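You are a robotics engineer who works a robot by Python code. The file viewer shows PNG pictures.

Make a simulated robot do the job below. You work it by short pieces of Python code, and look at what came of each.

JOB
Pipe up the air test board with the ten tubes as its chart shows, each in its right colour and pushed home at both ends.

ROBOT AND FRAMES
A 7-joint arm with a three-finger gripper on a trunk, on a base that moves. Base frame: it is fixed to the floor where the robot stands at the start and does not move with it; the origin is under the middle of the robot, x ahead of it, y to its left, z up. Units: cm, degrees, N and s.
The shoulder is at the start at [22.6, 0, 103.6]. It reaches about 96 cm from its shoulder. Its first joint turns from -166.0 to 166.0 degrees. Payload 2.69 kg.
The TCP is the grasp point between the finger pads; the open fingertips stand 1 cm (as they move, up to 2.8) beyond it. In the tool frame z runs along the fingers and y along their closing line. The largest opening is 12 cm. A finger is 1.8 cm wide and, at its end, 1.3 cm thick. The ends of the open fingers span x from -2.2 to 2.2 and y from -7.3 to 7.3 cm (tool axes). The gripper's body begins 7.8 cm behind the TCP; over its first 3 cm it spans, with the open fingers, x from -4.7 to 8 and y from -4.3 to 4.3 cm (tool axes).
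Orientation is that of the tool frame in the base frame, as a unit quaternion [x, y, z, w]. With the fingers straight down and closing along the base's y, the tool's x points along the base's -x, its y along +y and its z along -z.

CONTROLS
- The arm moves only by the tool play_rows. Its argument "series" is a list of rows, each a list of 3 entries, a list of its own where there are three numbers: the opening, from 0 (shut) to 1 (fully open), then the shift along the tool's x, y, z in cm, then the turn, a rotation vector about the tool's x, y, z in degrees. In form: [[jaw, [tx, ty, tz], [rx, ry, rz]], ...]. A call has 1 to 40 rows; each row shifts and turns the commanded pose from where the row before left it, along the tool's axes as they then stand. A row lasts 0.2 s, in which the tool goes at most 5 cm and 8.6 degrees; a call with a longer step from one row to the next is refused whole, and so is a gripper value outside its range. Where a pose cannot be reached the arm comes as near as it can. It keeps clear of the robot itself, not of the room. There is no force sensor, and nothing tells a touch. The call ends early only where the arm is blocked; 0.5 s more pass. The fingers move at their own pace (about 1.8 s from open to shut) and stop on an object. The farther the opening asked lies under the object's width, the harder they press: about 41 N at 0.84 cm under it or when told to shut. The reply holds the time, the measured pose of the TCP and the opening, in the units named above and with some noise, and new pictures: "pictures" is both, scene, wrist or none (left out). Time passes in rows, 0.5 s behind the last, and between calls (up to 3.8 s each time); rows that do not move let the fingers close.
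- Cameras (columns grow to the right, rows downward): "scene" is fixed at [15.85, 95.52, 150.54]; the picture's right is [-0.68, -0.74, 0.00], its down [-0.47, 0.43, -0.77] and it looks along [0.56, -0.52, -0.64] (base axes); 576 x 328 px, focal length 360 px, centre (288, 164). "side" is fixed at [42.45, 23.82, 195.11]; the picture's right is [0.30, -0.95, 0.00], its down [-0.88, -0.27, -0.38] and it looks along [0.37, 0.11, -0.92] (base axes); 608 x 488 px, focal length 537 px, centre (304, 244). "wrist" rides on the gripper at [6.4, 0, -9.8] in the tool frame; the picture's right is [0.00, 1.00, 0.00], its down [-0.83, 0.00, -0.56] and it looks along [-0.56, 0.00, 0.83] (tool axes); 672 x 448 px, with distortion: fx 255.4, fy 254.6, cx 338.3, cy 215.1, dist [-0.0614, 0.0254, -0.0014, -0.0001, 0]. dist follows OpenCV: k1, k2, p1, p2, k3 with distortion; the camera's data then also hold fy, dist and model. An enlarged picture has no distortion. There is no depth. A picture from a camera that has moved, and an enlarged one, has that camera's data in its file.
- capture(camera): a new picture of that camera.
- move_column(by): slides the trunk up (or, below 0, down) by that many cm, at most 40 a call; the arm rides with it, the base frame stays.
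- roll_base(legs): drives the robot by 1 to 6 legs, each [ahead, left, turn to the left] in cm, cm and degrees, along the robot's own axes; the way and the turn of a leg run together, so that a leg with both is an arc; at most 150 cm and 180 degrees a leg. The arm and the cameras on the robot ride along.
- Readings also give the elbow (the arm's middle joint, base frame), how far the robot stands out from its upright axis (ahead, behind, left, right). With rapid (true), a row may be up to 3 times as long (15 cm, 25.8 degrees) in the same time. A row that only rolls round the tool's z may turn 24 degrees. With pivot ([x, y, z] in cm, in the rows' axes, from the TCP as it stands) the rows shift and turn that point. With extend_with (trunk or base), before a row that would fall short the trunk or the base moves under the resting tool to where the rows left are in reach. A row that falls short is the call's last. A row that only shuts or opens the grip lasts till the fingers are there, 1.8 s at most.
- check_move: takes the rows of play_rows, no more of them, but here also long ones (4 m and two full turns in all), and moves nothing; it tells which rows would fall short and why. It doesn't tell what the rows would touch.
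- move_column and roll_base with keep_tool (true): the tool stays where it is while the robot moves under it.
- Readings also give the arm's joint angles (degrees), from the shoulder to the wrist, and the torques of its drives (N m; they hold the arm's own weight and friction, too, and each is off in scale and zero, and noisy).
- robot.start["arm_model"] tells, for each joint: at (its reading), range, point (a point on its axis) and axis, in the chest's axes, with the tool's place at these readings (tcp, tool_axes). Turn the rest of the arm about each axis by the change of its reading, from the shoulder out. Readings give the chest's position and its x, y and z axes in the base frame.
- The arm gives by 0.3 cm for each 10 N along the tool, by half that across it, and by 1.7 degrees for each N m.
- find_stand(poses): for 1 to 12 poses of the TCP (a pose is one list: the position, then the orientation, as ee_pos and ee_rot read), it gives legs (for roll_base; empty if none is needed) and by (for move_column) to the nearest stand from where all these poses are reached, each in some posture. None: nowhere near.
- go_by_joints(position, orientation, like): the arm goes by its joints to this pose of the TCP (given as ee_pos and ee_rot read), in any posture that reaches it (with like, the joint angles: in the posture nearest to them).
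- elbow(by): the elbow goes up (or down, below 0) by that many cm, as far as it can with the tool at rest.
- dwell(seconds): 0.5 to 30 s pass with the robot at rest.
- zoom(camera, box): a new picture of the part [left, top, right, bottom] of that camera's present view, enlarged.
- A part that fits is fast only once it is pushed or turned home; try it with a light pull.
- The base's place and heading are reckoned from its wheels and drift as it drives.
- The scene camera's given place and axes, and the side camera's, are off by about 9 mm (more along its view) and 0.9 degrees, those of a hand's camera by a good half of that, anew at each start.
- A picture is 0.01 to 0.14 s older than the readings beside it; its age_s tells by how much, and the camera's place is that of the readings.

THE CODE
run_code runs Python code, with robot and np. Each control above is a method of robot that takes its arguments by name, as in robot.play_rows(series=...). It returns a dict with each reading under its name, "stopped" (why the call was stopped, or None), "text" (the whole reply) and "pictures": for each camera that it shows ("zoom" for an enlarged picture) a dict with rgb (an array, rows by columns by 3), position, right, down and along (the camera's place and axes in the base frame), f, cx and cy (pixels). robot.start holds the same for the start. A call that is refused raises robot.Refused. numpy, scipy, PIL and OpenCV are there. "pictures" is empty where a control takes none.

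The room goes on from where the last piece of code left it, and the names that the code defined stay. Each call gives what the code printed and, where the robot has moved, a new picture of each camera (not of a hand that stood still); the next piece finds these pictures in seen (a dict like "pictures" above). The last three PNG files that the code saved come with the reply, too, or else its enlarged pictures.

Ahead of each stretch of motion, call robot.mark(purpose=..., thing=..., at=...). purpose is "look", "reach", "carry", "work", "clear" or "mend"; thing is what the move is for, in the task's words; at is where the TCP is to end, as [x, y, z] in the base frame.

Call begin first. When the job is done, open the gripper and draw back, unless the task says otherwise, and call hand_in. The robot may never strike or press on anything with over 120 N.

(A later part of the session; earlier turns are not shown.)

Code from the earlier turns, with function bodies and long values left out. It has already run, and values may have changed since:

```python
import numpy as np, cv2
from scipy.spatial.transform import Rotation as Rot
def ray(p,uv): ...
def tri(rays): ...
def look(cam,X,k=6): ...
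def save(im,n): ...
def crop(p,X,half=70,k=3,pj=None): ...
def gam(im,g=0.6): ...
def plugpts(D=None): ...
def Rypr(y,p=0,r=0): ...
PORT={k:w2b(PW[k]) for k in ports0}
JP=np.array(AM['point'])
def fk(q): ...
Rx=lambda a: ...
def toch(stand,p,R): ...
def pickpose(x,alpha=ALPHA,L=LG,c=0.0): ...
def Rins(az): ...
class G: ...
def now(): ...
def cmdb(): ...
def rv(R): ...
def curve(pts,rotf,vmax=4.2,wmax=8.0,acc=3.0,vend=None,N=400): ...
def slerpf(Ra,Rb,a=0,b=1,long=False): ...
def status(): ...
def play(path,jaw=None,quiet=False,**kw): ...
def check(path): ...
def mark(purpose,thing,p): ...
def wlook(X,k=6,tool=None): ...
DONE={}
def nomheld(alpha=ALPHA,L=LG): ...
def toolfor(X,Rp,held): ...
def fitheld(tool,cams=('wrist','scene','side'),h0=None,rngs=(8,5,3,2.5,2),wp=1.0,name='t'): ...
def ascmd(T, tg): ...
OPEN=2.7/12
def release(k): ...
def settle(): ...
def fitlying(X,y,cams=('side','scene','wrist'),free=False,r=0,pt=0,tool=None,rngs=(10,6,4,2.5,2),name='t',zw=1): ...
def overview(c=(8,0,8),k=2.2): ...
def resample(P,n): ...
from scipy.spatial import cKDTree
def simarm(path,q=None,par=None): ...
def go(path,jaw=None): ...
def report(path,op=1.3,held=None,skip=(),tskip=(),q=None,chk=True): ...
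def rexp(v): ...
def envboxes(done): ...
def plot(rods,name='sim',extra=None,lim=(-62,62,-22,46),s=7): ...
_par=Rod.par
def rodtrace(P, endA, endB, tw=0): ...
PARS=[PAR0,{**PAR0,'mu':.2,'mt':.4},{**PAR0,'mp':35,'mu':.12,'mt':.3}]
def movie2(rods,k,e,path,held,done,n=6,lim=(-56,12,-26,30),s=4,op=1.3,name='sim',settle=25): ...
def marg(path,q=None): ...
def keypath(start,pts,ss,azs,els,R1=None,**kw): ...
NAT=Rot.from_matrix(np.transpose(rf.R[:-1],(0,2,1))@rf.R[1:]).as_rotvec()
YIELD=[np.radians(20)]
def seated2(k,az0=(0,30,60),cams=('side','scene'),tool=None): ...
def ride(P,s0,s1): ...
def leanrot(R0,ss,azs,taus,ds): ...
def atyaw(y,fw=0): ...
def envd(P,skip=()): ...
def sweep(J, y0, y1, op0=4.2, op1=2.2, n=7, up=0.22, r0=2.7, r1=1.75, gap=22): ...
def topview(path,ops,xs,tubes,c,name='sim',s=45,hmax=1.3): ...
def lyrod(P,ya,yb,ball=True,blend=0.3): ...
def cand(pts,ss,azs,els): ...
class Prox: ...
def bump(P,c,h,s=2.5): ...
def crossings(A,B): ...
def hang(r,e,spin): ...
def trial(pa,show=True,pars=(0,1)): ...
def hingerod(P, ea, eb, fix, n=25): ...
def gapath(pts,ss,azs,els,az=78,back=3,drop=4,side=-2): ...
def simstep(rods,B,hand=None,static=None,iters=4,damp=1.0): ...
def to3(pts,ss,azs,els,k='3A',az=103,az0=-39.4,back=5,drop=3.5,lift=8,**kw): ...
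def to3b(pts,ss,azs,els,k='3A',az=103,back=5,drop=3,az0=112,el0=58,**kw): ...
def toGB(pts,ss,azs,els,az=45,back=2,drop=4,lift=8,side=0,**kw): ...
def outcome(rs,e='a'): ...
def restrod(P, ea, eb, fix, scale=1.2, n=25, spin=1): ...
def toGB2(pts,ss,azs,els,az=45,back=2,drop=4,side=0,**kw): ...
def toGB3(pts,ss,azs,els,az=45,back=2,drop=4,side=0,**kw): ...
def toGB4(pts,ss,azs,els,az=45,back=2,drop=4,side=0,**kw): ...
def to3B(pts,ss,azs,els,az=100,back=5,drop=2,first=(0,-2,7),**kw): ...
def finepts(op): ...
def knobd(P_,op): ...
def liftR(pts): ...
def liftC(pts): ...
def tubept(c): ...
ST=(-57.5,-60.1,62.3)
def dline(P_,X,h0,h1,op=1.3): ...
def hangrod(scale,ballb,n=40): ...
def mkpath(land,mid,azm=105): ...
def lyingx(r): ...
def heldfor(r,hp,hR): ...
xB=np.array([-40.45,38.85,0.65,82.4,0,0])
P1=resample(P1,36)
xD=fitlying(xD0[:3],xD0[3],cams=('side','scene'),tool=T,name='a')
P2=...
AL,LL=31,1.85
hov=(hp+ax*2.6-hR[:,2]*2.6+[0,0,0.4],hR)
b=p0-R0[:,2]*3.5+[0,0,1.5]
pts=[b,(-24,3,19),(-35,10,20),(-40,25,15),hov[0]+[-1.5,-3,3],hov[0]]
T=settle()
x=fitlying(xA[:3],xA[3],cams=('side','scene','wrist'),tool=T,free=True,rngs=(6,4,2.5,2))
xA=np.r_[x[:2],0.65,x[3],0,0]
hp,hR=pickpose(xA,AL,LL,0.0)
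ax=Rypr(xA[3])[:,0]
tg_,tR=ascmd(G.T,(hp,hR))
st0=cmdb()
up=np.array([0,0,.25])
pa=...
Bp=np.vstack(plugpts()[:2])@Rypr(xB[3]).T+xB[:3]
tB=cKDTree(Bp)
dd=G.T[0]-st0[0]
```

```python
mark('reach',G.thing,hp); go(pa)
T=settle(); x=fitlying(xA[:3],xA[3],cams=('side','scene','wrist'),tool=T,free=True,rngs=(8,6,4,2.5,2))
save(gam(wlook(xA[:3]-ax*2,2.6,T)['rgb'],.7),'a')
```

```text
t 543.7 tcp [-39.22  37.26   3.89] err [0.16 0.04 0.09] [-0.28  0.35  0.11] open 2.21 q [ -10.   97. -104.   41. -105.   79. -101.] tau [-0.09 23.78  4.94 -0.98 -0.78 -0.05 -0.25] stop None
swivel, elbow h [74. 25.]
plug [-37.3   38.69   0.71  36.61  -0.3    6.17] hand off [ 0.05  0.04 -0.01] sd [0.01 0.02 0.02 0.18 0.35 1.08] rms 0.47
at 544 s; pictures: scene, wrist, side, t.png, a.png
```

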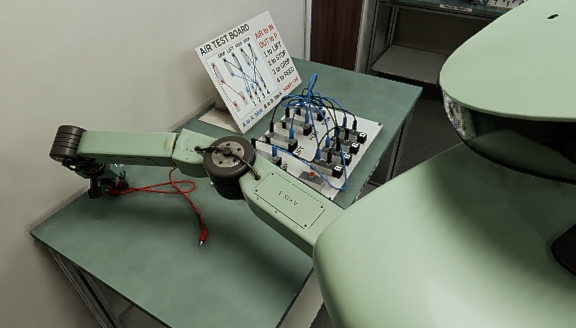

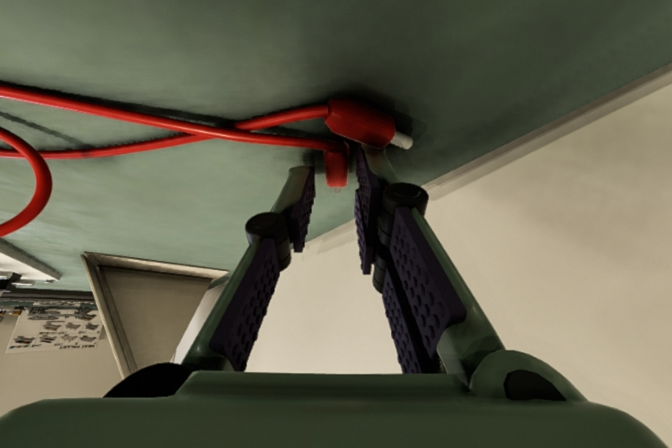

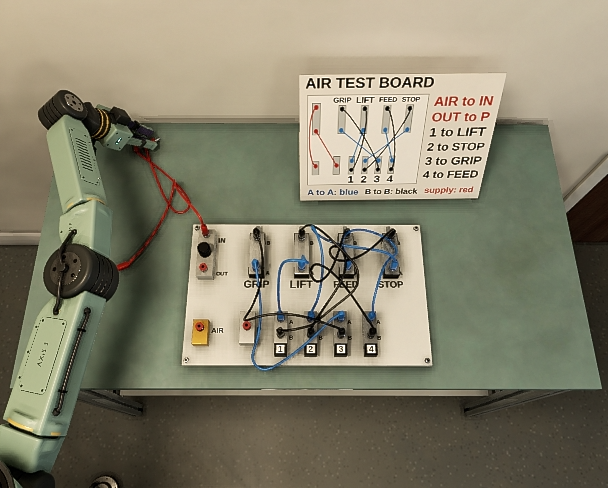

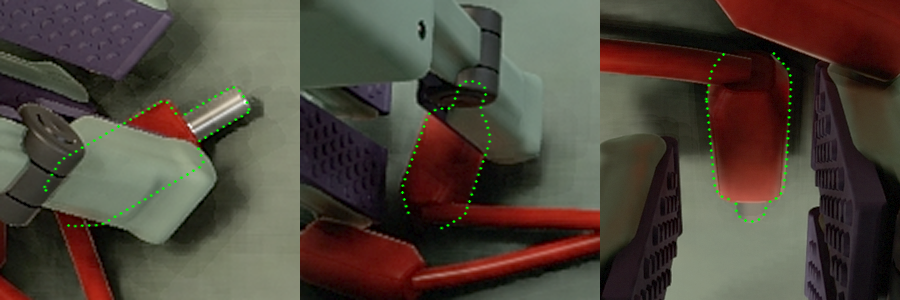

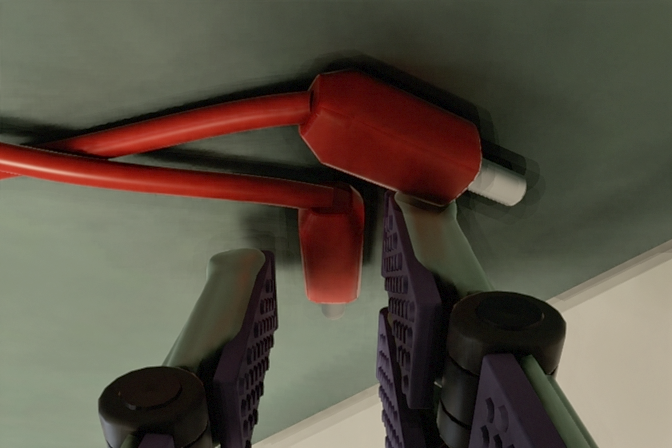

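```python
xA=np.r_[x[:2],0.65,x[3],0,0]; hp,hR=pickpose(xA,AL,LL,0.0); tg_,tR=ascmd(G.T,(hp,hR)); print(tg_-cmdb()[0],rv(cmdb()[1].T@tR))
play([(tg_,tR)],quiet=True); play([(tg_,tR)],0.55/12); G.held=nomheld(AL,LL)
T=settle(); H=fitheld(T,('wrist','side'),None,(8,5,3,2.5,2))
save(gam(wlook(xA[:3]-ax*2,2.6,T)['rgb'],.7),'a')
```

```text
[-0.17 -0.1  -0.31] [-0.15  0.21 -0.38]
t 545.4 tcp [-39.52  37.03   3.7 ] err [ 0.03 -0.09  0.2 ] [-0.17  0.17  0.06] open 1.33 q [  -9.   97. -104.   42. -106.   79. -101.] tau [ 0.49 24.01  4.66 -0.85 -0.75 -0.01 -0.13] stop None
held [ 0.02 -0.09  0.11  0.36  0.25 -0.42] sd [0.01 0.01 0.01 0.68 0.35 0.16] rms 0.47
at 545 s; pictures: scene, wrist, side, t.png, a.png
```

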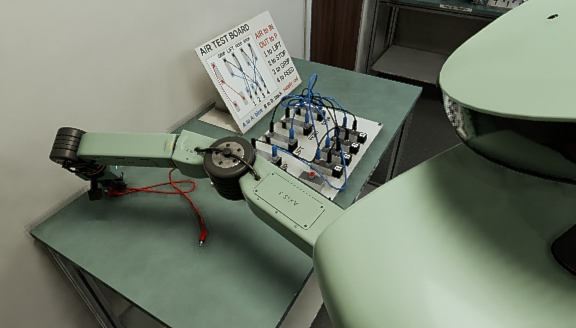

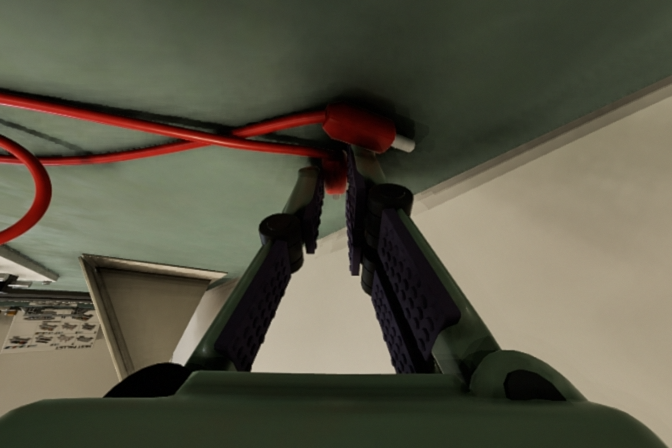

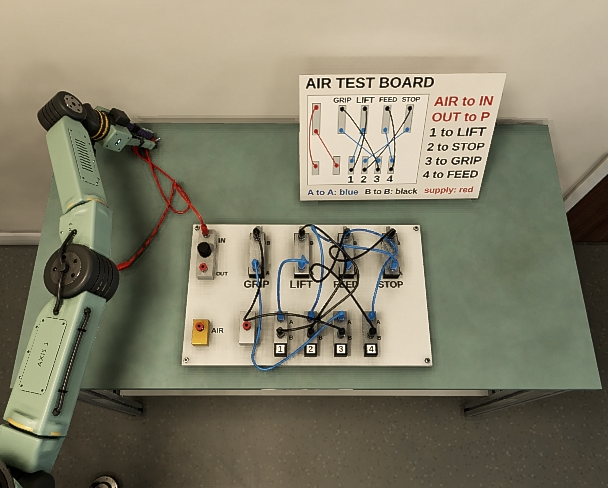

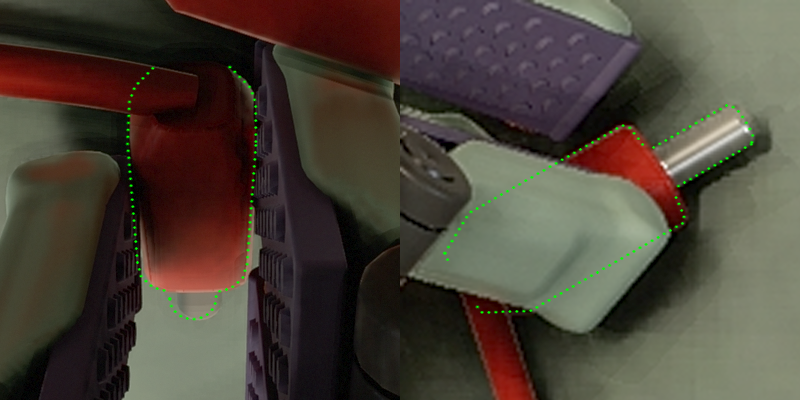

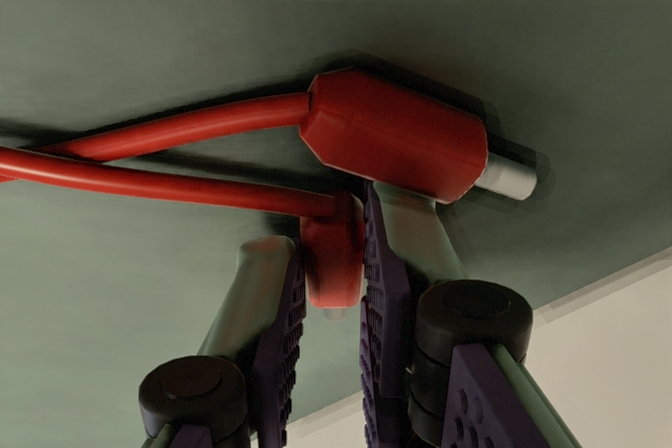

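```python
G.held=H
xB=fitlying(np.array([-41.9,38.3,.65]),108,cams=('scene','wrist'),tool=T,name='a',rngs=(14,10,6,4,2.5))
P1[0]=xA[:3]-Rypr(xA[3])[:,0]*3; JB=xB[:3]-Rypr(xB[3])[:,0]*3; P1[-6:]+=np.outer(np.linspace(0,1,6),JB-P1[-1])
P2s=P2.copy(); P2s[:,2]=np.maximum(P2s[:,2],0.35); i=np.argmin(np.linalg.norm(P2s[:,:2]-[-31.8,23],axis=1)+(P2s[:,2]>3)*9); P2s[i-2:i+4,2]=np.maximum(P2s[i-2:i+4,2],1.0)
def mkrods(ballA=True):
    r1=lyrod(P1,xA[3],xB[3],ball=(ballA,True))
    r2=restrod(P2s,(PORT['IN'],Rins(108)),(np.r_[xD[:2],.65],Rypr(xD[3])),'a',scale=1.0,n=0); r2.ball=(False,True)
    for i in range(15): simstep([r1,r2],envboxes(DONE))
    return [r1,r2]
_par.update(PARS[1]); YIELD[0]=np.radians(70)
rs=mkrods(); plot(rs+[P2,P1],'sim',lim=(-62,0,-22,46),s=7); print(rs[1].nodes()[-1],rs[0].nodes()[[0,-1]])
```

```text
plug [-41.99  38.16   0.65 101.31  -0.08  -0.  ] hand off [-0.04  0.03 -0.08] sd [0.01 0.02 0.   0.14 0.1  0.1 ] rms 0.46
model off by 0.2
[-41.64   5.74   0.65] [[-37.3   38.61   0.64]
 [-41.79  38.34   0.64]]
at 545 s; pictures: a.png, sim.png
```

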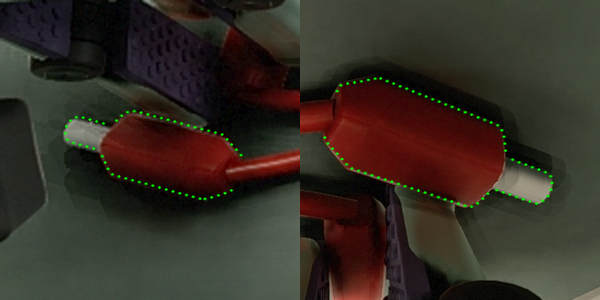

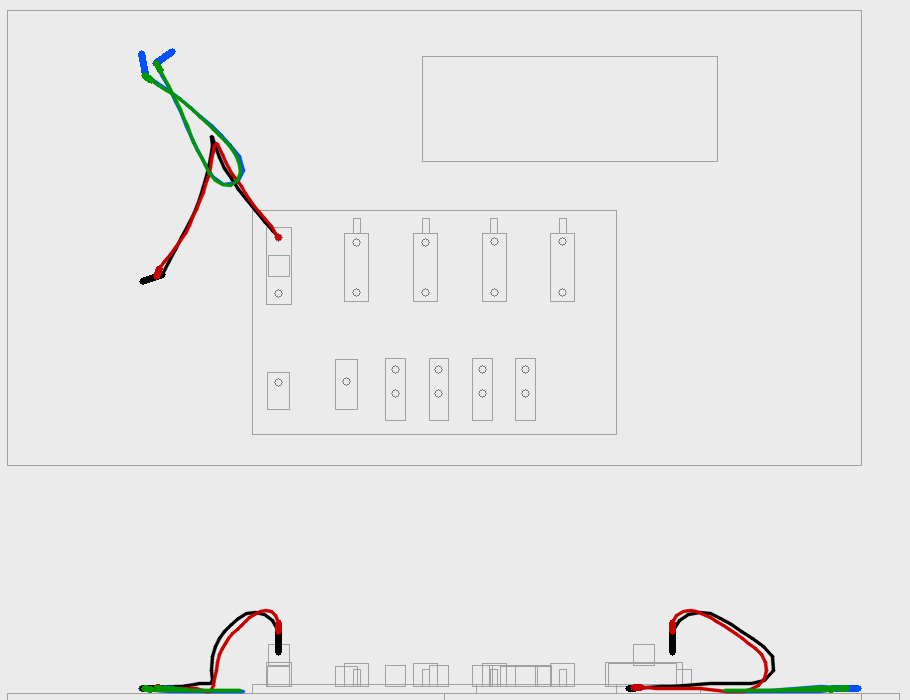

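```python
st0=cmdb(); p0,R0=st0
def out1(pts,ss,azs,els): return keypath(st0,pts,ss,azs,els,vmax=3.2)
C={'a':out1([p0+[0,0,5],(-45,33,15),(-53,24,24),(-54,12,37),(-51,0,47)],[0,.42,.62,.82,1],[216.6,214,190,160,150],[121,119,92,62,52]),
   'b':out1([p0+[0,0,5],(-44,34,18),(-50,26,28),(-52,14,40),(-50,2,49)],[0,.45,.65,.85,1],[216.6,214,190,160,150],[121,119,90,60,50])}
rows=[]; RS={}
for k,pa in C.items():
    print(k,len(pa),check(pa)); marg(pa)
    rs=mkrods(); rows.append(movie2(rs,0,'a',pa,G.held,list(DONE),n=6,lim=(-62,-16,-10,46),s=3.4,name=None)); outcome(rs); print('  d',rs[1].nodes()[-1].round(1)); RS[k]=rs
save(np.vstack(rows),'sim')
```

```text
a 28 every row is in reach
    [123.   4.  43.  40.  58.   2.  71.] end [ 41. 118. -43.  92. -45.  91.  -7.] [100.  41.] lowest elbow 26
    [137.   7.  43.  40.  54.   0.  71.] end [ 27. 109. -33.  92. -59. 103.   2.] [122.  36.] lowest elbow 26
model off by 0.2
Traceback (most recent call last):
  File "code367", line 8, in <module>
    rs=mkrods(); rows.append(movie2(rs,0,'a',pa,G.held,list(DONE),n=6,lim=(-62,-16,-10,46),s=3.4,name=None)); outcome(rs); print('  d',rs[1].nodes()[-1].round(1)); RS[k]=rs
                             ~~~~~~^^^^^^^^^^^^^^^^^^^^^^^^^^^^^^^^^^^^^^^^^^^^^^^^^^^^^^^^^^^^^^^^^^^^^^^^
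  File "code128", line 6, in movie2
    im=plot(rods,None,lim=lim,s=s,extra=[handpts(op)[::3]@R.T+p]); ims.append(im[:,:int((lim[1]-lim[0])*s)].copy())
  File "code65", line 9, in plot
    u0,u1,v0,v1=lim; W=int((u1-u0)*s); H=int((v1-v0)*s); im=np.full((H+32*s,W+H,3),235,np.uint8)
                                                            ~~~~~~~^^^^^^^^^^^^^^^^^^^^^^^^^^^^^
TypeError: 'float' object cannot be interpreted as an integer
at 545 s; pictures: scene, wrist, side
```

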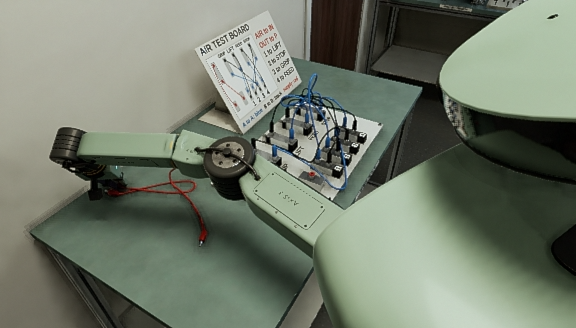

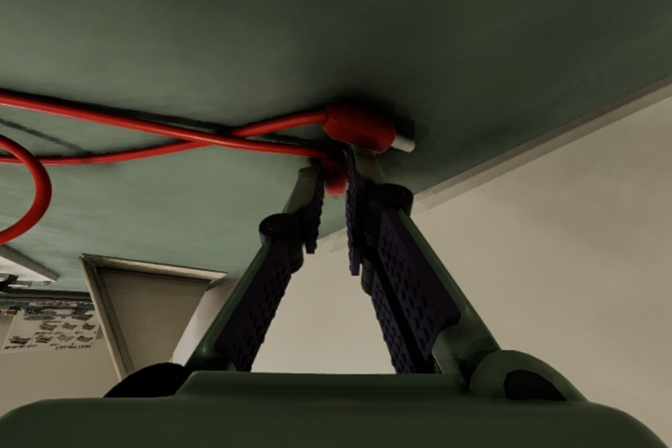

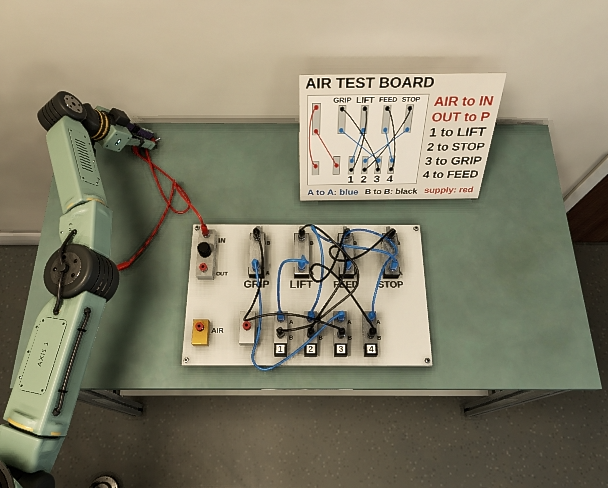

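```python
ptsA=[p0+[0,0,5],(-45,32,14),(-53,21,23),(-54,10,36),(-51,-1,46)]
C={}
for nm,ss,azs,els in [('a',[0,.3,.5,.75,1],[216.6,215,200,168,150],[121,117,95,62,50]),('b',[0,.25,.48,.72,1],[216.6,216,195,160,150],[121,117,92,58,48]),('c',[0,.3,.5,.72,1],[216.6,214,185,155,148],[121,116,90,58,48])]:
    pa=out1(ptsA,ss,azs,els); C[nm]=pa; print(nm,len(pa),check(pa)); marg(pa)
    Q=simarm(pa,None,G.par); print('   j4',Q[:,3].round().astype(int)); print('   j6',Q[:,5].round().astype(int))
```

```text
a 28 every row is in reach
    [119.   6.  43.  40.  58.   7.  72.] end [ 45. 118. -43.  96. -42.  87.  -8.] [98. 41.] lowest elbow 26
    [141.  16.  43.  40.  56.   0.  71.] end [ 23. 103. -28.  96. -63. 107.   7.] [132.  33.] lowest elbow 26
   j4 [42 43 45 49 54 59 62 65 65 64 63 62 63 63 64 66 69 72 76 80 83 87 90 93 95 96 96 96]
   j6 [ 79  81  84  88  91  95  99 103 106 109 112 113 115 115 115 115 114 113 111 109 107 106 104 104 104 105 106 107]
b 28 every row is in reach
    [119.   8.  43.  40.  58.   9.  72.] end [ 45. 116. -42.  98. -43.  85.  -7.] [100.  40.] lowest elbow 26
    [133.  17.  43.  40.  56.   2.  71.] end [ 31. 105. -32.  98. -58.  99.   3.] [123.  34.] lowest elbow 26
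   j4 [42 43 45 49 54 58 61 61 60 59 59 59 60 62 64 67 71 75 80 84 88 91 94 96 98 98 98 98]
   j6 [ 79  81  84  88  92  95  99 103 106 109 111 112 113 113 112 110 107 104 100  96  95  94  93  94  95  97  98  99]
c 28 every row is in reach
    [119.   9.  43.  40.  58.   8.  72.] end [ 45. 115. -41.  98. -45.  86.  -5.] [101.  40.] lowest elbow 26
    [134.  17.  43.  40.  56.   1.  71.] end [ 30. 105. -32.  98. -59.  99.   6.] [124.  34.] lowest elbow 26
   j4 [42 43 45 49 54 58 62 63 62 60 59 58 59 61 64 67 71 76 81 86 90 93 96 97 99 99 99 98]
   j6 [ 79  81  84  88  92  96 100 104 107 110 112 113 114 113 112 110 108 104 100  96  94  94  93  94  95  97  99  99]
at 545 s; pictures: scene, wrist, side
```

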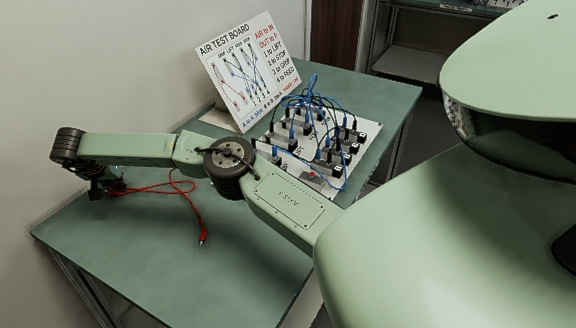

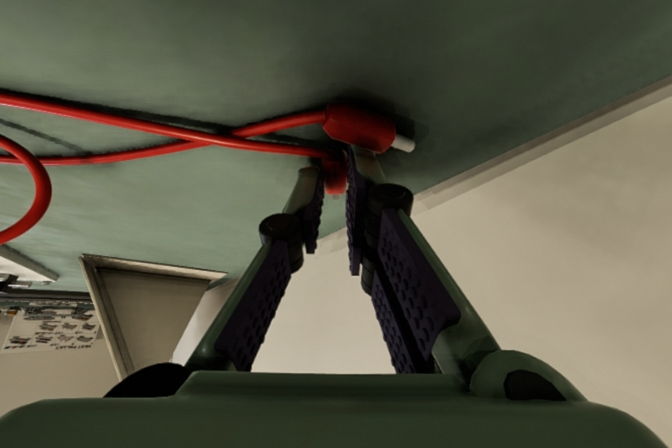

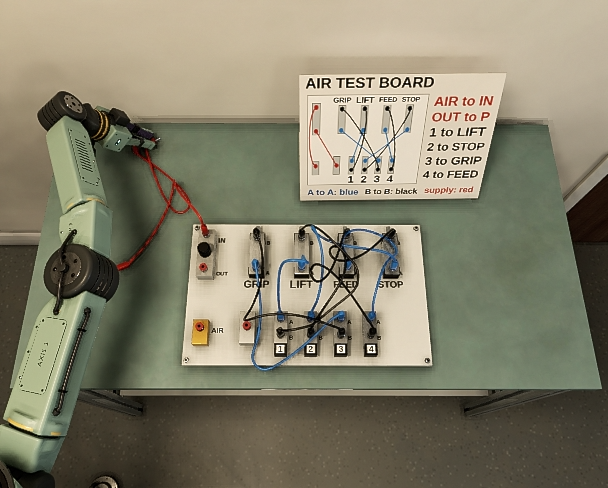

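```python
ptsA=[p0+[0,0,5],(-45,33,15),(-53,22,24),(-54,10,37),(-51,-1,47)]
pa=out1(ptsA,[0,.12,.28,.48,.72,1],[216.6,216.6,214,196,162,150],[121,119,110,86,58,50]); print(len(pa),check(pa)); marg(pa)
Q=simarm(pa,None,G.par); print('   j4',Q[:,3].round().astype(int)); print('   j6',Q[:,5].round().astype(int))
rows=[]; RS={}
for nm,pr,bA in (('a',PARS[1],True),('b',PARS[0],True),('c',PARS[1],False)):
    _par.update(pr); rs=mkrods(bA); rows.append(movie2(rs,0,'a',pa,G.held,list(DONE),n=7,lim=(-62,-16,-10,46),s=4,name=None)); outcome(rs); print('  d',rs[1].nodes()[-1].round(1)); RS[nm]=rs
save(np.vstack(rows),'sim')
```

```text
28 every row is in reach
    [120.   6.  43.  40.  58.   8.  71.] end [ 44. 118. -42.  95. -42.  88.  -8.] [99. 41.] lowest elbow 26
    [135.  17.  43.  40.  57.   3.  71.] end [ 29. 107. -32.  95. -58. 102.   4.] [123.  35.] lowest elbow 26
   j4 [42 42 43 46 48 50 51 51 51 50 50 51 53 56 59 63 67 72 77 82 86 89 92 94 95 95 95 95]
   j6 [ 79  81  84  87  91  95  99 102 106 108 110 112 112 112 111 109 106 103 100  97  96  95  95  96  98 100 101 102]
model off by 0.2
  free plug [-52.9   1.    1.5] yaw 40 fold 19 leaves [ 0.04  0.01 -1.  ]
  d [-34.4   6.9   0.6]
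model off by 0.2
  free plug [-52.9   1.    1.5] yaw 40 fold 19 leaves [ 0.04  0.01 -1.  ]
  d [-34.4   6.9   0.6]
model off by 0.2
  free plug [-55.7  -3.5   3.5] yaw 63 fold 35 leaves [-0.42 -0.76 -0.49]
  d [-34.4   6.9   0.6]
at 545 s; pictures: scene, wrist, side, sim.png
```

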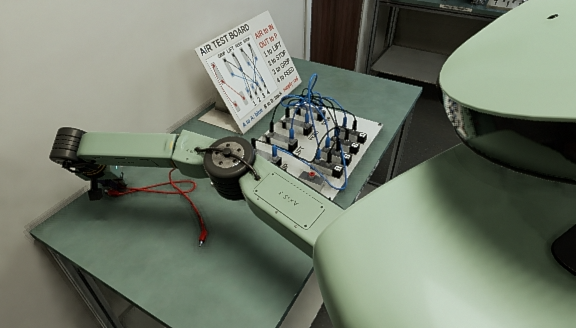

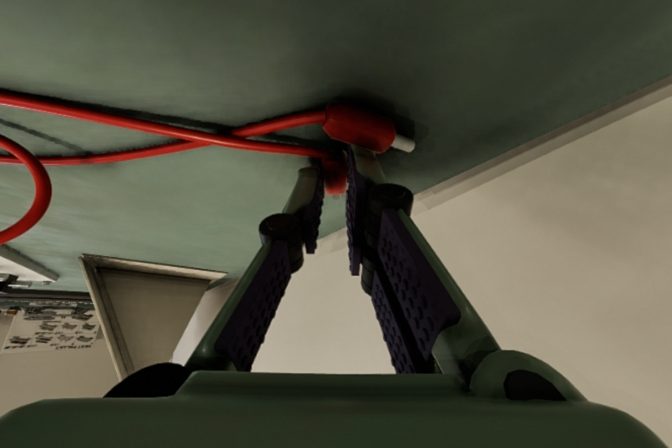

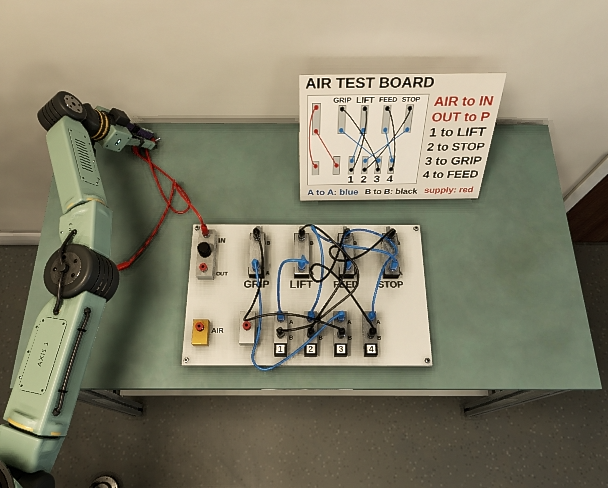

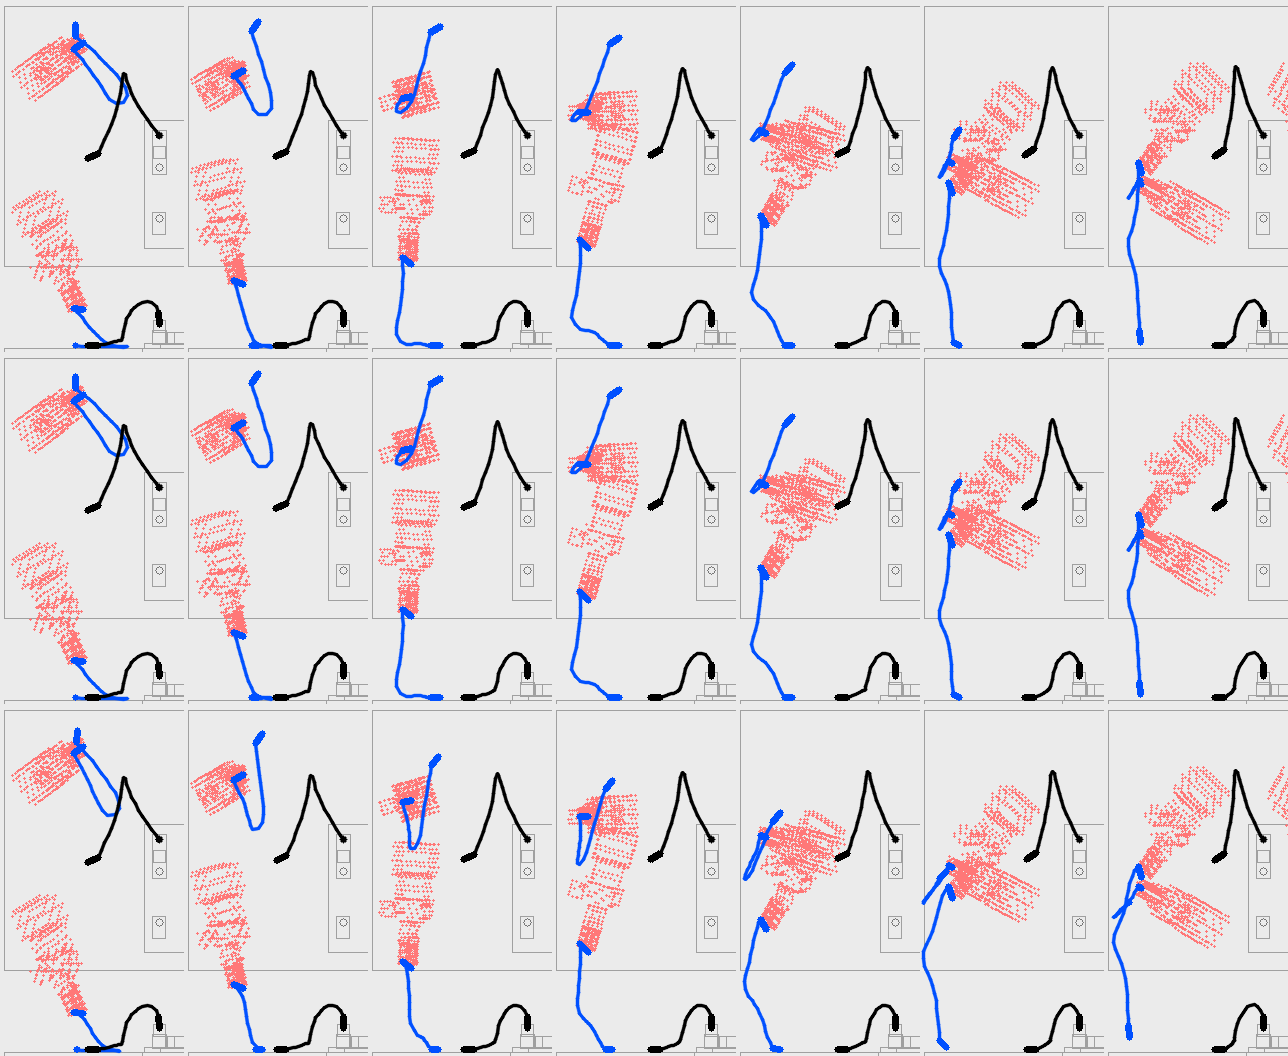

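```python
ptsA=[p0+[0,0,5],(-45,33,15),(-53,22,24),(-54,9,38),(-50,-4,49)]
pa=out1(ptsA,[0,.115,.27,.46,.7,1],[216.6,216.6,214,196,162,150],[121,119,110,86,58,48]); print(len(pa),check(pa)); marg(pa)
assert 'every row' in check(pa)
mark('carry',G.thing,pa[-1][0]); go(pa)
overview(c=(-42,8,15),k=1.8)
```

```text
29 every row is in reach
    [116.   6.  43.  40.  58.   8.  71.] end [ 48. 118. -38.  95. -40.  89.  -7.] [103.  41.] lowest elbow 26
    [134.  17.  43.  40.  57.   2.  71.] end [ 30. 107. -27.  95. -56. 103.   6.] [129.  36.] lowest elbow 26
t 551.5 tcp [-49.48  -3.69  49.31] err [0.52 0.31 0.31] [-0.41  0.24  0.2 ] open 1.33 q [ 44. 115. -36.  94. -44.  93.  -4.] tau [ 0.3  11.02  5.25 -1.94  0.34 -1.33 -0.2 ] stop None
swivel, elbow h [109.  40.]
at 552 s; pictures: scene, wrist, side, v1.png, v2.png
```

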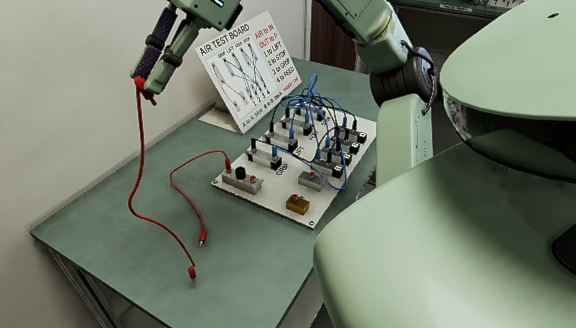

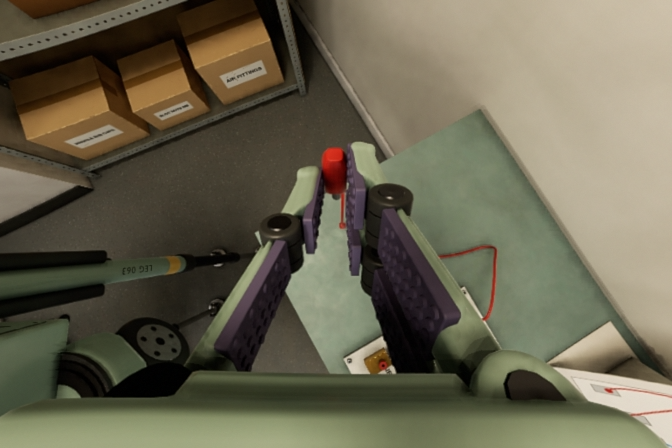

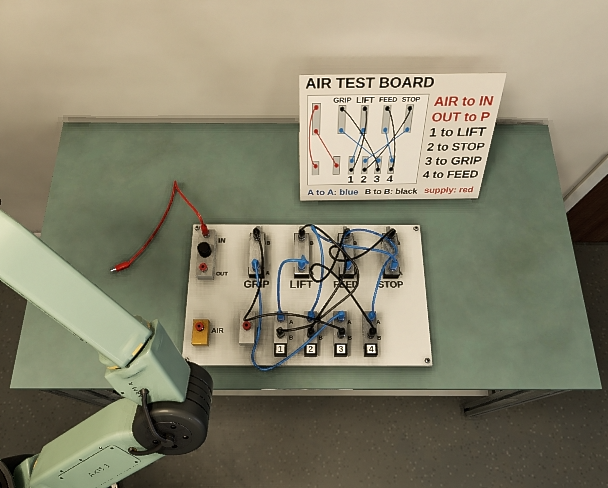

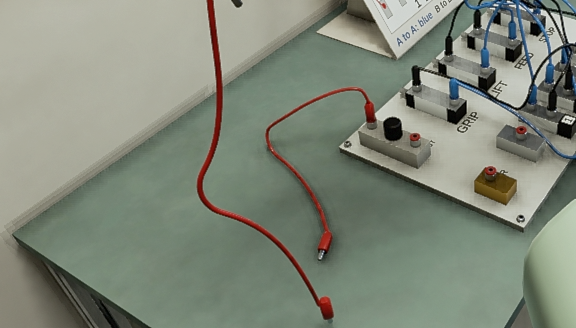

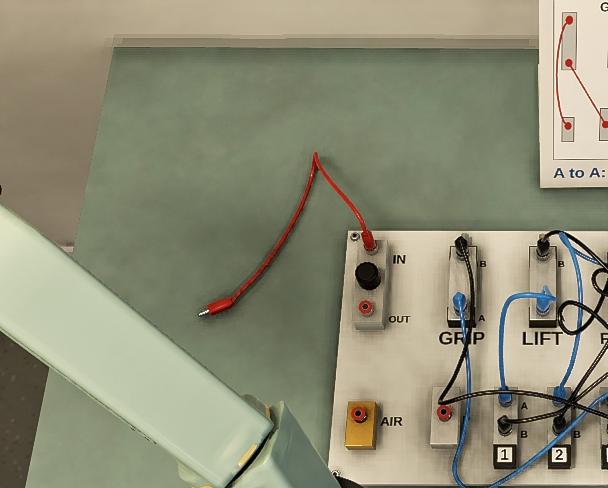

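```python
T=now(); H=G.held; fa=T[0]+T[1]@H[0]; Ra=T[1]@H[1]; print(fa,Ra[:,0])
va=look('scene',np.array([-52,-2,25.]),1.25); vw=wlook(np.array([-52,-2,15.]),3,T)
save(gam(va['rgb'],.8),'a'); save(gam(vw['rgb'],.8),'b')
```

```text
[-51.21  -2.84  46.07] [ 0.24 -0.16 -0.96]
at 554 s; pictures: a.png, b.png
```

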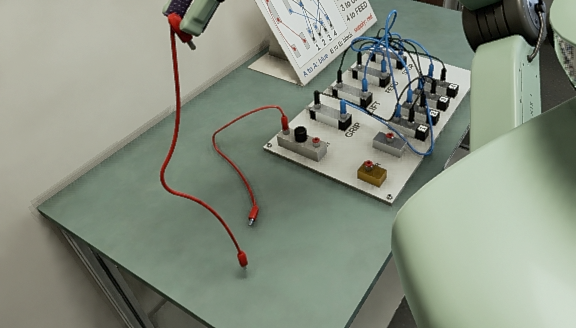

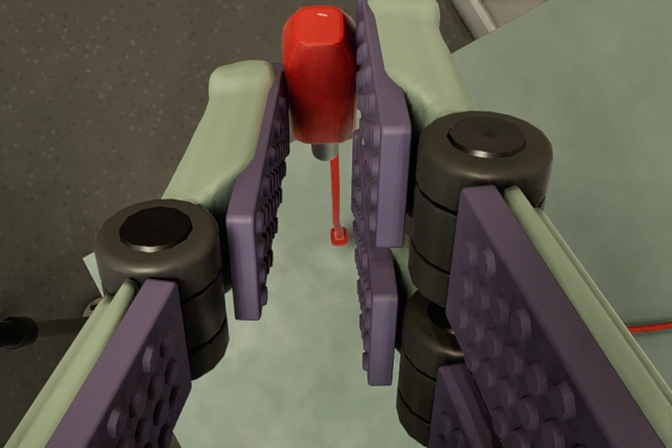

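```python
JA=fa-Ra[:,0]*3; JB,e=tri([ray(va,(241,253)),ray(vw,(339,233))]); print(JA,JB,e)
n_=np.array([-np.sin(np.radians(150)),np.cos(np.radians(150)),0])
def onplane(r,X,n): o,d=r; return o+d*((X-o)@n)/(d@n)
uv=[(173,18),(174,50),(178,90),(177,130),(168,160),(162,178),(168,191),(190,198),(212,210),(230,235),(241,253)]
PHp=np.array([onplane(ray(va,q),JA+(JB-JA)*i/10,n_) for i,q in enumerate(uv)]); print(PHp.round(1),np.linalg.norm(np.diff(PHp,axis=0),axis=1).sum())
```

```text
[-51.94  -2.37  48.94] [-51.89  -1.81   7.14] [0.10815475929527742, 0.1081547592952869]
[[-51.9  -2.4  48.3]
 [-52.6  -1.9  44.9]
 [-53.3  -1.5  40. ]
 [-54.5  -0.7  34.7]
 [-56.3   0.4  30.7]
 [-57.5   1.1  28.2]
 [-57.4   1.1  25.7]
 [-55.5   0.1  23.1]
 [-53.7  -0.9  19.2]
 [-52.5  -1.5  12.4]
 [-51.8  -1.9   7.1]] 43.98296849156421
at 554 s; pictures: none, as the robot has not moved
```

```python
PH=resample(PHp,36); PH[0]=JA; ea=(fa,Ra); xd=np.array([0,0,-1.]); Rd=Rins(150); eb=(JB+xd*3,Rd)
def hang2(spin=1):
    r=restrod(PH,ea,eb,'a',scale=1.1,n=0,spin=spin)
    for i in range(25): simstep([r],envboxes(DONE))
    return r
r=hang2(); print(r.nodes()[::3].round(1).tolist())
st0=cmdb(); p0,R0=st0; AZO=114
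tg=toolfor(PORT['OUT']+[0,0,2.3],Rins(AZO),G.held); print(tg[0])
def land(l,mid,azl=145):
    l=np.array(l,float); pts=[(p0+l)/2+[0,-1,1.5],l+[0,-2,1],l+[1,0,-7],mid,tg[0]+[-2,-2,5],tg[0]]
    return keypath(st0,pts,[0,.25,.6,.85,1],[150,azl,132,118,AZO],[48,48,50,40,31],R1=tg[1],vmax=3.0)
C={'a':land((-44,-14,47),(-34,-5,24)),'b':land((-48,-14,47),(-36,-6,24)),'c':land((-40,-15,47),(-33,-4,26))}
rows=[]; RS={}
for k,pa in C.items():
    print(k,len(pa),check(pa)); marg(pa)
    for sp in (1,0):
        r=hang2(sp); im=movie2([r],0,'a',pa,G.held,list(DONE),n=6,lim=(-62,-10,-22,24),s=4,name=None,settle=6); outcome([r]); RS[k,sp]=r; print('   apex',r.nodes()[12].round(1))
        if sp: rows.append(im)
save(np.vstack(rows),'sim')
```

```text
model off by 0.2
[[-51.2, -2.8, 46.0], [-52.0, -2.4, 44.9], [-52.1, -2.9, 38.9], [-52.5, -4.5, 33.2], [-53.1, -7.2, 27.9], [-52.4, -4.3, 22.8], [-52.0, -2.4, 17.2], [-51.8, -1.7, 11.2], [-51.7, -1.7, 4.3]]
[-21.01   1.52  10.71]
a 24 every row is in reach
Traceback (most recent call last):
  File "code146", line 7, in marg
    Q=simarm(path,q,par); print('   ',np.minimum(Q-JR[:,0],JR[:,1]-Q).min(0).round(0),'end',Q[-1].round(0),np.round(swivel(Q[-1])),'lowest elbow',min(round(swivel(q_)[1]) for q_ in Q))
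  File "code44", line 9, in simarm
    pp,RR,P_,J=jac(q); e=np.r_[pt-pp,np.radians(rv(Rt@RR.T))*20]; Je=np.zeros((3,7)); Je[:,:3]=np.cross(J[3:,:3].T,P_[3]-P_[:3]).T/36
               ~~~^^^
  File "code16", line 31, in jac
    p,R,P,A=fk(q); return p,R,P,np.vstack([np.cross(A,p-P).T,A.T])
            ~~^^^
  File "code16", line 27, in fk
    P.append(R@JP[i]+t); A.append(R@JA[i]); Ri=rod(JA[i],np.radians(q[i]-J0[i]))
                                  ~^~~~~~
ValueError: matmul: Input operand 1 does not have enough dimensions (has 0, gufunc core with signature (n?,k),(k,m?)->(n?,m?) requires 1)
at 554 s; pictures: scene, wrist, side
```

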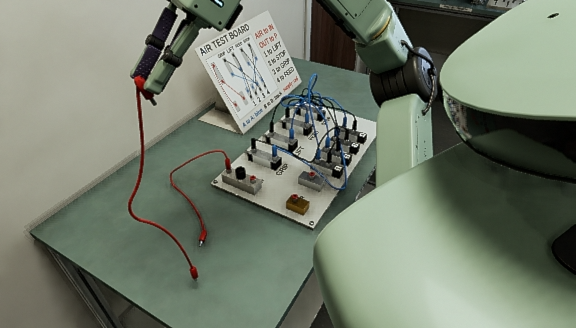

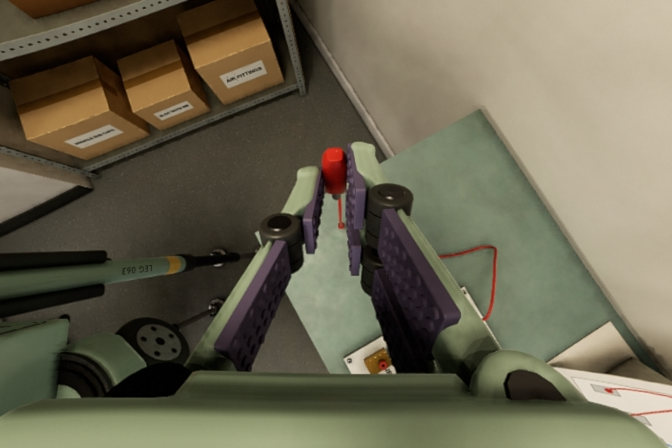

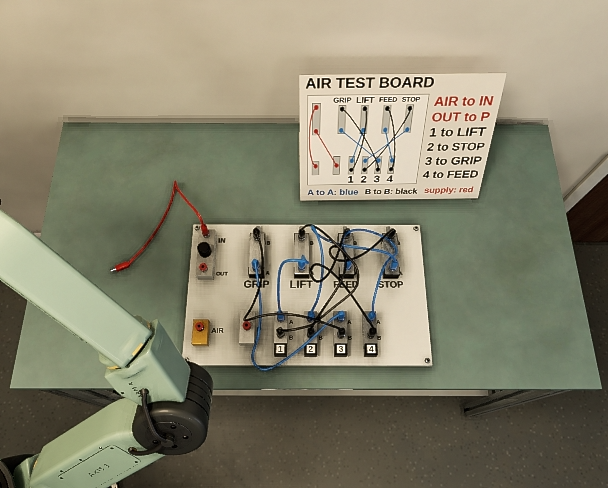

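```python
jA=JA.copy(); jB=JB.copy()
am=robot.start['arm_model']; print(type(am), am.keys() if hasattr(am,'keys') else am[0].keys())
import types,dis
used={}
def names(co):
    s=set(i.argval for i in dis.get_instructions(co) if i.opname=='LOAD_GLOBAL')
    for c in co.co_consts:
        if isinstance(c,types.CodeType): s|=names(c)
    return s
for k,f in list(globals().items()):
    if isinstance(f,types.FunctionType) and f.__code__.co_filename.startswith('code'):
        for n in names(f.__code__): used.setdefault(n,[]).append(k)
mine='JA JB JD K P0 P1 P2 P3 P2s C H T N Q X AL LL ST RS PH b ax up dd d e n_ uv hh off keep J Tp a ta P Rc Rd fc ea eb xd zd Y0 Hn Hh H_ rows land i r rs rr fin Bp tB k x y va vb vc vw vs s_ d_ a_ b_ tg pts ss azs els al L az el by im ims col rad c c_ v f out t0 pr EI Xd e1 e2 e3 Ra fa sp'.split()
print({n:used[n] for n in mine if n in used})
```

```text
<class 'dict'> dict_keys(['at', 'range', 'point', 'axis', 'slides', 'tcp', 'tool_axes'])
{'JA': ['fk'], 'P1': ['mkrods'], 'P2s': ['mkrods'], 'PH': ['hangrod', 'hang2'], 'J': ['atyaw'], 'ea': ['hangrod', 'hang2'], 'eb': ['hangrod', 'hang2'], 'tg': ['mkpath', 'land']}
at 554 s; pictures: none, as the robot has not moved
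```

```python
JA=np.array(am['axis'],float); print(np.allclose(JP,np.array(am['point'])),fk(np.array(G.last['joint angles']))[0],toch(ST,*now())[0])
def hang2(spin=1,scale=1.15):
    r,_=rodtrace(PH,ea,eb,0); R=r.R.copy(); nat=NAT*scale; ref=nat[11]/np.linalg.norm(nat[11])
    for i in range(1,len(R)):
        x_=R[i-1][:,0]; t=R[i][:,0]; a_=np.cross(x_,t); R[i]=rexp(a_/(np.linalg.norm(a_)+1e-9)*np.arccos(np.clip(x_@t,-1,1)))@R[i-1]
    cur=Rot.from_matrix(np.transpose(R[:-1],(0,2,1))@R[1:]).as_rotvec(); m=cur[10:13].sum(0); an=np.arctan2(m[2],m[1])-np.arctan2(ref[2],ref[1])
    r.R=R; r.rest=Rot.from_rotvec(nat@Rx(np.degrees(an)).T).as_matrix(); r.rest[0]=R[0].T@R[1]; r.rest[-1]=R[-2].T@R[-1]; r.ball=True; r.spin=spin; r.fix={'a':ea}
    for i in range(25): simstep([r],envboxes(DONE))
    return r
print(hang2().nodes()[::3].round(1).tolist())
rows=[]; RS={}
for k,pa in C.items():
    print(k,len(pa)); marg(pa)
    for sp in (1,0):
        r=hang2(sp); im=movie2([r],0,'a',pa,G.held,list(DONE),n=6,lim=(-62,-10,-22,24),s=4,name=None,settle=6); outcome([r]); RS[k,sp]=r; print('   apex',r.nodes()[12].round(1))
        if sp: rows.append(im)
save(np.vstack(rows),'sim')
```

```text
True [40.92 18.99 27.32] [41.06 19.12 27.46]
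[[-51.2, -2.8, 46.0], [-52.0, -2.3, 44.9], [-52.5, -2.1, 38.9], [-54.0, -1.3, 33.2], [-56.6, 0.1, 28.0], [-53.8, -1.4, 23.0], [-52.0, -2.3, 17.4], [-51.4, -2.6, 11.5], [-51.2, -2.6, 4.5]]
a 24
    [ 86.   9.  85.  20.  73.  19. 150.] end [ 78.  52. -62. 121. -91.  76. -22.] [136.   1.] lowest elbow 1
    [ 75.   9.  61.  20.  96.  19. 142.] end [ 89.  86. -86. 121. -66.  41. -30.] [96. 19.] lowest elbow 19
  free plug [-40.2 -10.4   0.6] yaw -162 fold -54 leaves [-0.72 -0.02 -0.69]
   apex [-36.6   9.9   0.2]
  free plug [-41.4 -10.7   0.7] yaw -152 fold -47 leaves [-0.84 -0.02 -0.54]
   apex [-37.4  10.9   0.9]
b 25
    [ 85.   9.  84.  18.  74.  22. 150.] end [ 79.  53. -63. 121. -90.  74. -22.] [135.   2.] lowest elbow 2
    [ 75.   9.  61.  18.  97.  21. 141.] end [ 89.  86. -86. 121. -66.  41. -31.] [95. 20.] lowest elbow 20
  free plug [-41.6  -8.9   0.6] yaw 165 fold -84 leaves [-0.74 -0.05 -0.67]
   apex [-36.8   9.5   0.2]
  free plug [-43.6  -9.5   0.6] yaw 146 fold -102 leaves [-0.86 -0.14 -0.49]
   apex [-37.8   8.6   0.7]
c 25
    [ 87.   9.  87.  22.  72.  15. 149.] end [ 77.  50. -60. 121. -92.  77. -23.] [138.   0.] lowest elbow 0
    [ 75.   9.  62.  21.  96.  16. 142.] end [ 89.  85. -85. 121. -67.  42. -30.] [97. 19.] lowest elbow 19
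  free plug [-38.4 -10.6   0.6] yaw -83 fold 33 leaves [-0.72  0.05 -0.69]
   apex [-35.8  11.5   0.2]
  free plug [-39.1 -11.4   0.6] yaw -65 fold 53 leaves [-0.8  -0.23 -0.55]
   apex [-35.3  10.7   0.4]
at 554 s; pictures: sim.png
```

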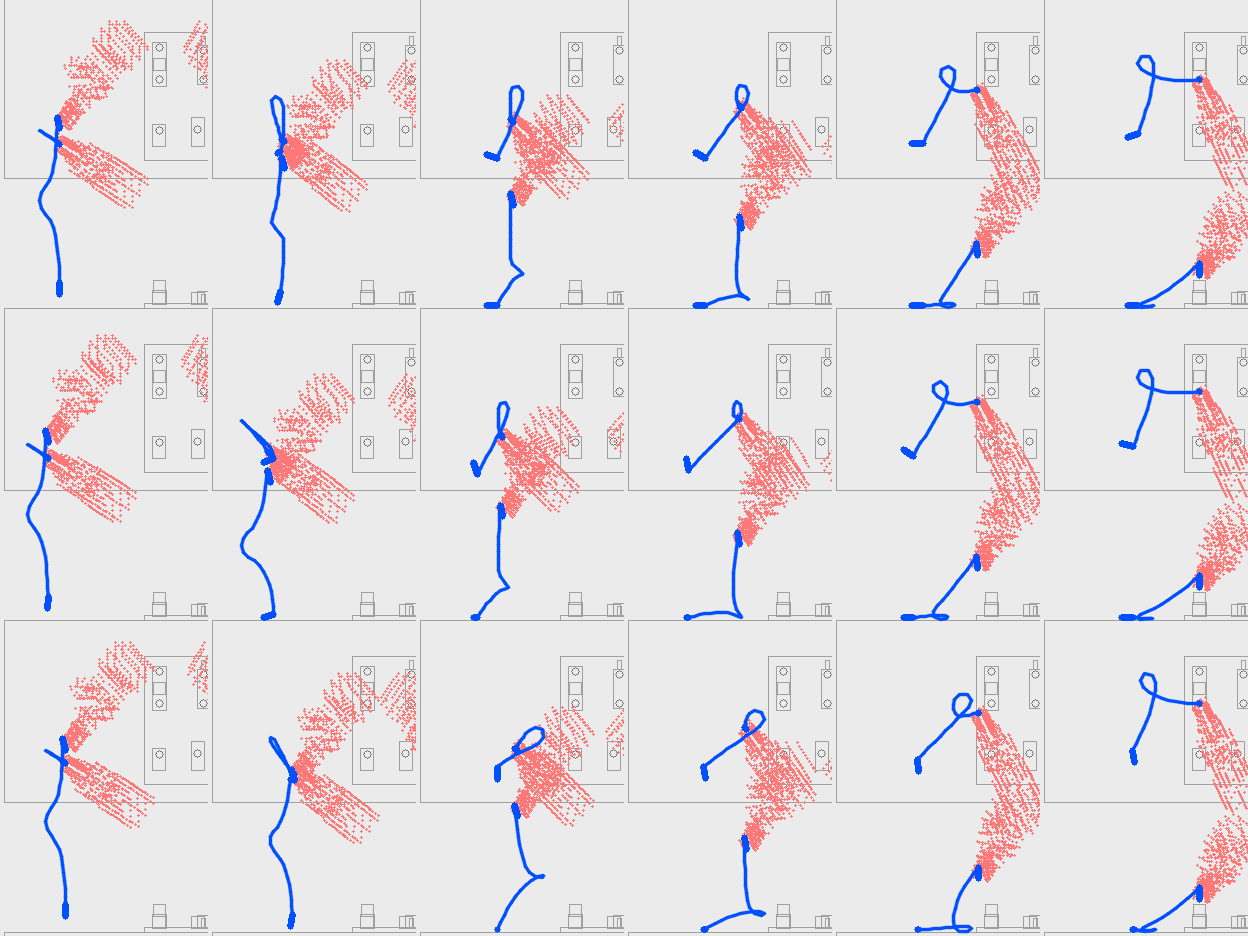

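```python
def land2(l,m1,m2,azl=145):
    l=np.array(l,float); pts=[(p0+l)/2+[0,-1,1],l+[-1,-2,1],l+[1,0,-2.5],m1,m2,tg[0]+[0,-1,6],tg[0]]
    return keypath(st0,pts,[0,.2,.55,.85,1],[150,azl,130,118,AZO],[48,48,50,40,31],R1=tg[1],vmax=3.0)
C={'a':land2((-52,-14,47),(-38,-7,41),(-24,0,32)),'b':land2((-46,-15,47),(-36,-6,41),(-23,2,32)),'c':land2((-46,-15,47),(-37,-4,40),(-26,4,28)),'d':land2((-52,-14,47),(-38,-9,39),(-25,-3,27))}
rows=[]; RS={}
for k,pa in C.items():
    print(k,len(pa),check(pa)); marg(pa)
    for sp in (1,0):
        r=hang2(sp); im=movie2([r],0,'a',pa,G.held,list(DONE),n=6,lim=(-62,-10,-22,24),s=4,name=None,settle=6); outcome([r]); RS[k,sp]=r; print('   apex',r.nodes()[12].round(1))
        if sp: rows.append(im)
save(np.vstack(rows),'sim')
```

```text
a 27 every row is in reach
    [ 85.   9.  84.  26.  74.  20. 150.] end [ 79.  53. -63. 121. -90.  75. -22.] [135.   1.] lowest elbow 1
    [ 75.   9.  60.  26. 100.  23. 140.] end [ 89.  87. -87. 121. -64.  40. -32.] [94. 20.] lowest elbow 20
  free plug [-38.   -4.9   0.8] yaw -148 fold -37 leaves [-0.59  0.33 -0.74]
   apex [-32.1  16.4   0.2]
  free plug [-40.2  -5.9   0.7] yaw 143 fold -78 leaves [-0.6  -0.76 -0.25]
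   apex [-23.6   6.7   4.8]
b 26 every row is in reach
    [ 85.   9.  85.  26.  73.  18. 150.] end [ 79.  52. -62. 121. -91.  75. -22.] [136.   1.] lowest elbow 1
    [ 75.   9.  60.  26. 100.  20. 140.] end [ 89.  87. -87. 121. -64.  40. -32.] [94. 20.] lowest elbow 20
  free plug [-37.8  -5.2   0.6] yaw 178 fold -58 leaves [-0.77 -0.35 -0.54]
   apex [-22.7  10.9   6.5]
  free plug [-38.8  -6.3   0.8] yaw 175 fold -79 leaves [-0.76 -0.12 -0.63]
   apex [-32.   13.6   0.3]
c 26 every row is in reach
    [ 84.   9.  83.  26.  74.  20. 150.] end [ 80.  54. -64. 121. -90.  73. -22.] [133.   2.] lowest elbow 2
    [ 75.   9.  59.  26. 101.  20. 139.] end [ 89.  89. -88. 121. -63.  38. -33.] [92. 21.] lowest elbow 21
  free plug [-38.   -5.5   0.6] yaw -138 fold -26 leaves [-0.6   0.32 -0.74]
   apex [-32.4  16.2   0.2]
  free plug [-37.8  -3.3   0.7] yaw -145 fold -32 leaves [-0.6   0.38 -0.7 ]
   apex [-29.6  18.1   0.3]
d 26 every row is in reach
    [ 86.   9.  85.  26.  73.  20. 150.] end [ 78.  52. -62. 121. -91.  76. -22.] [136.   1.] lowest elbow 1
    [ 75.   9.  61.  26.  98.  23. 142.] end [ 89.  85. -86. 121. -66.  41. -30.] [96. 19.] lowest elbow 19
  free plug [-41.5  -8.4   0.6] yaw -162 fold -48 leaves [-0.72  0.05 -0.69]
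   apex [-35.5  11.8   0.2]
  free plug [-39.2  -6.4   0.6] yaw -148 fold -41 leaves [-0.74  0.18 -0.65]
   apex [-33.9  15.4   0.7]
at 554 s; pictures: scene, wrist, side, sim.png
```

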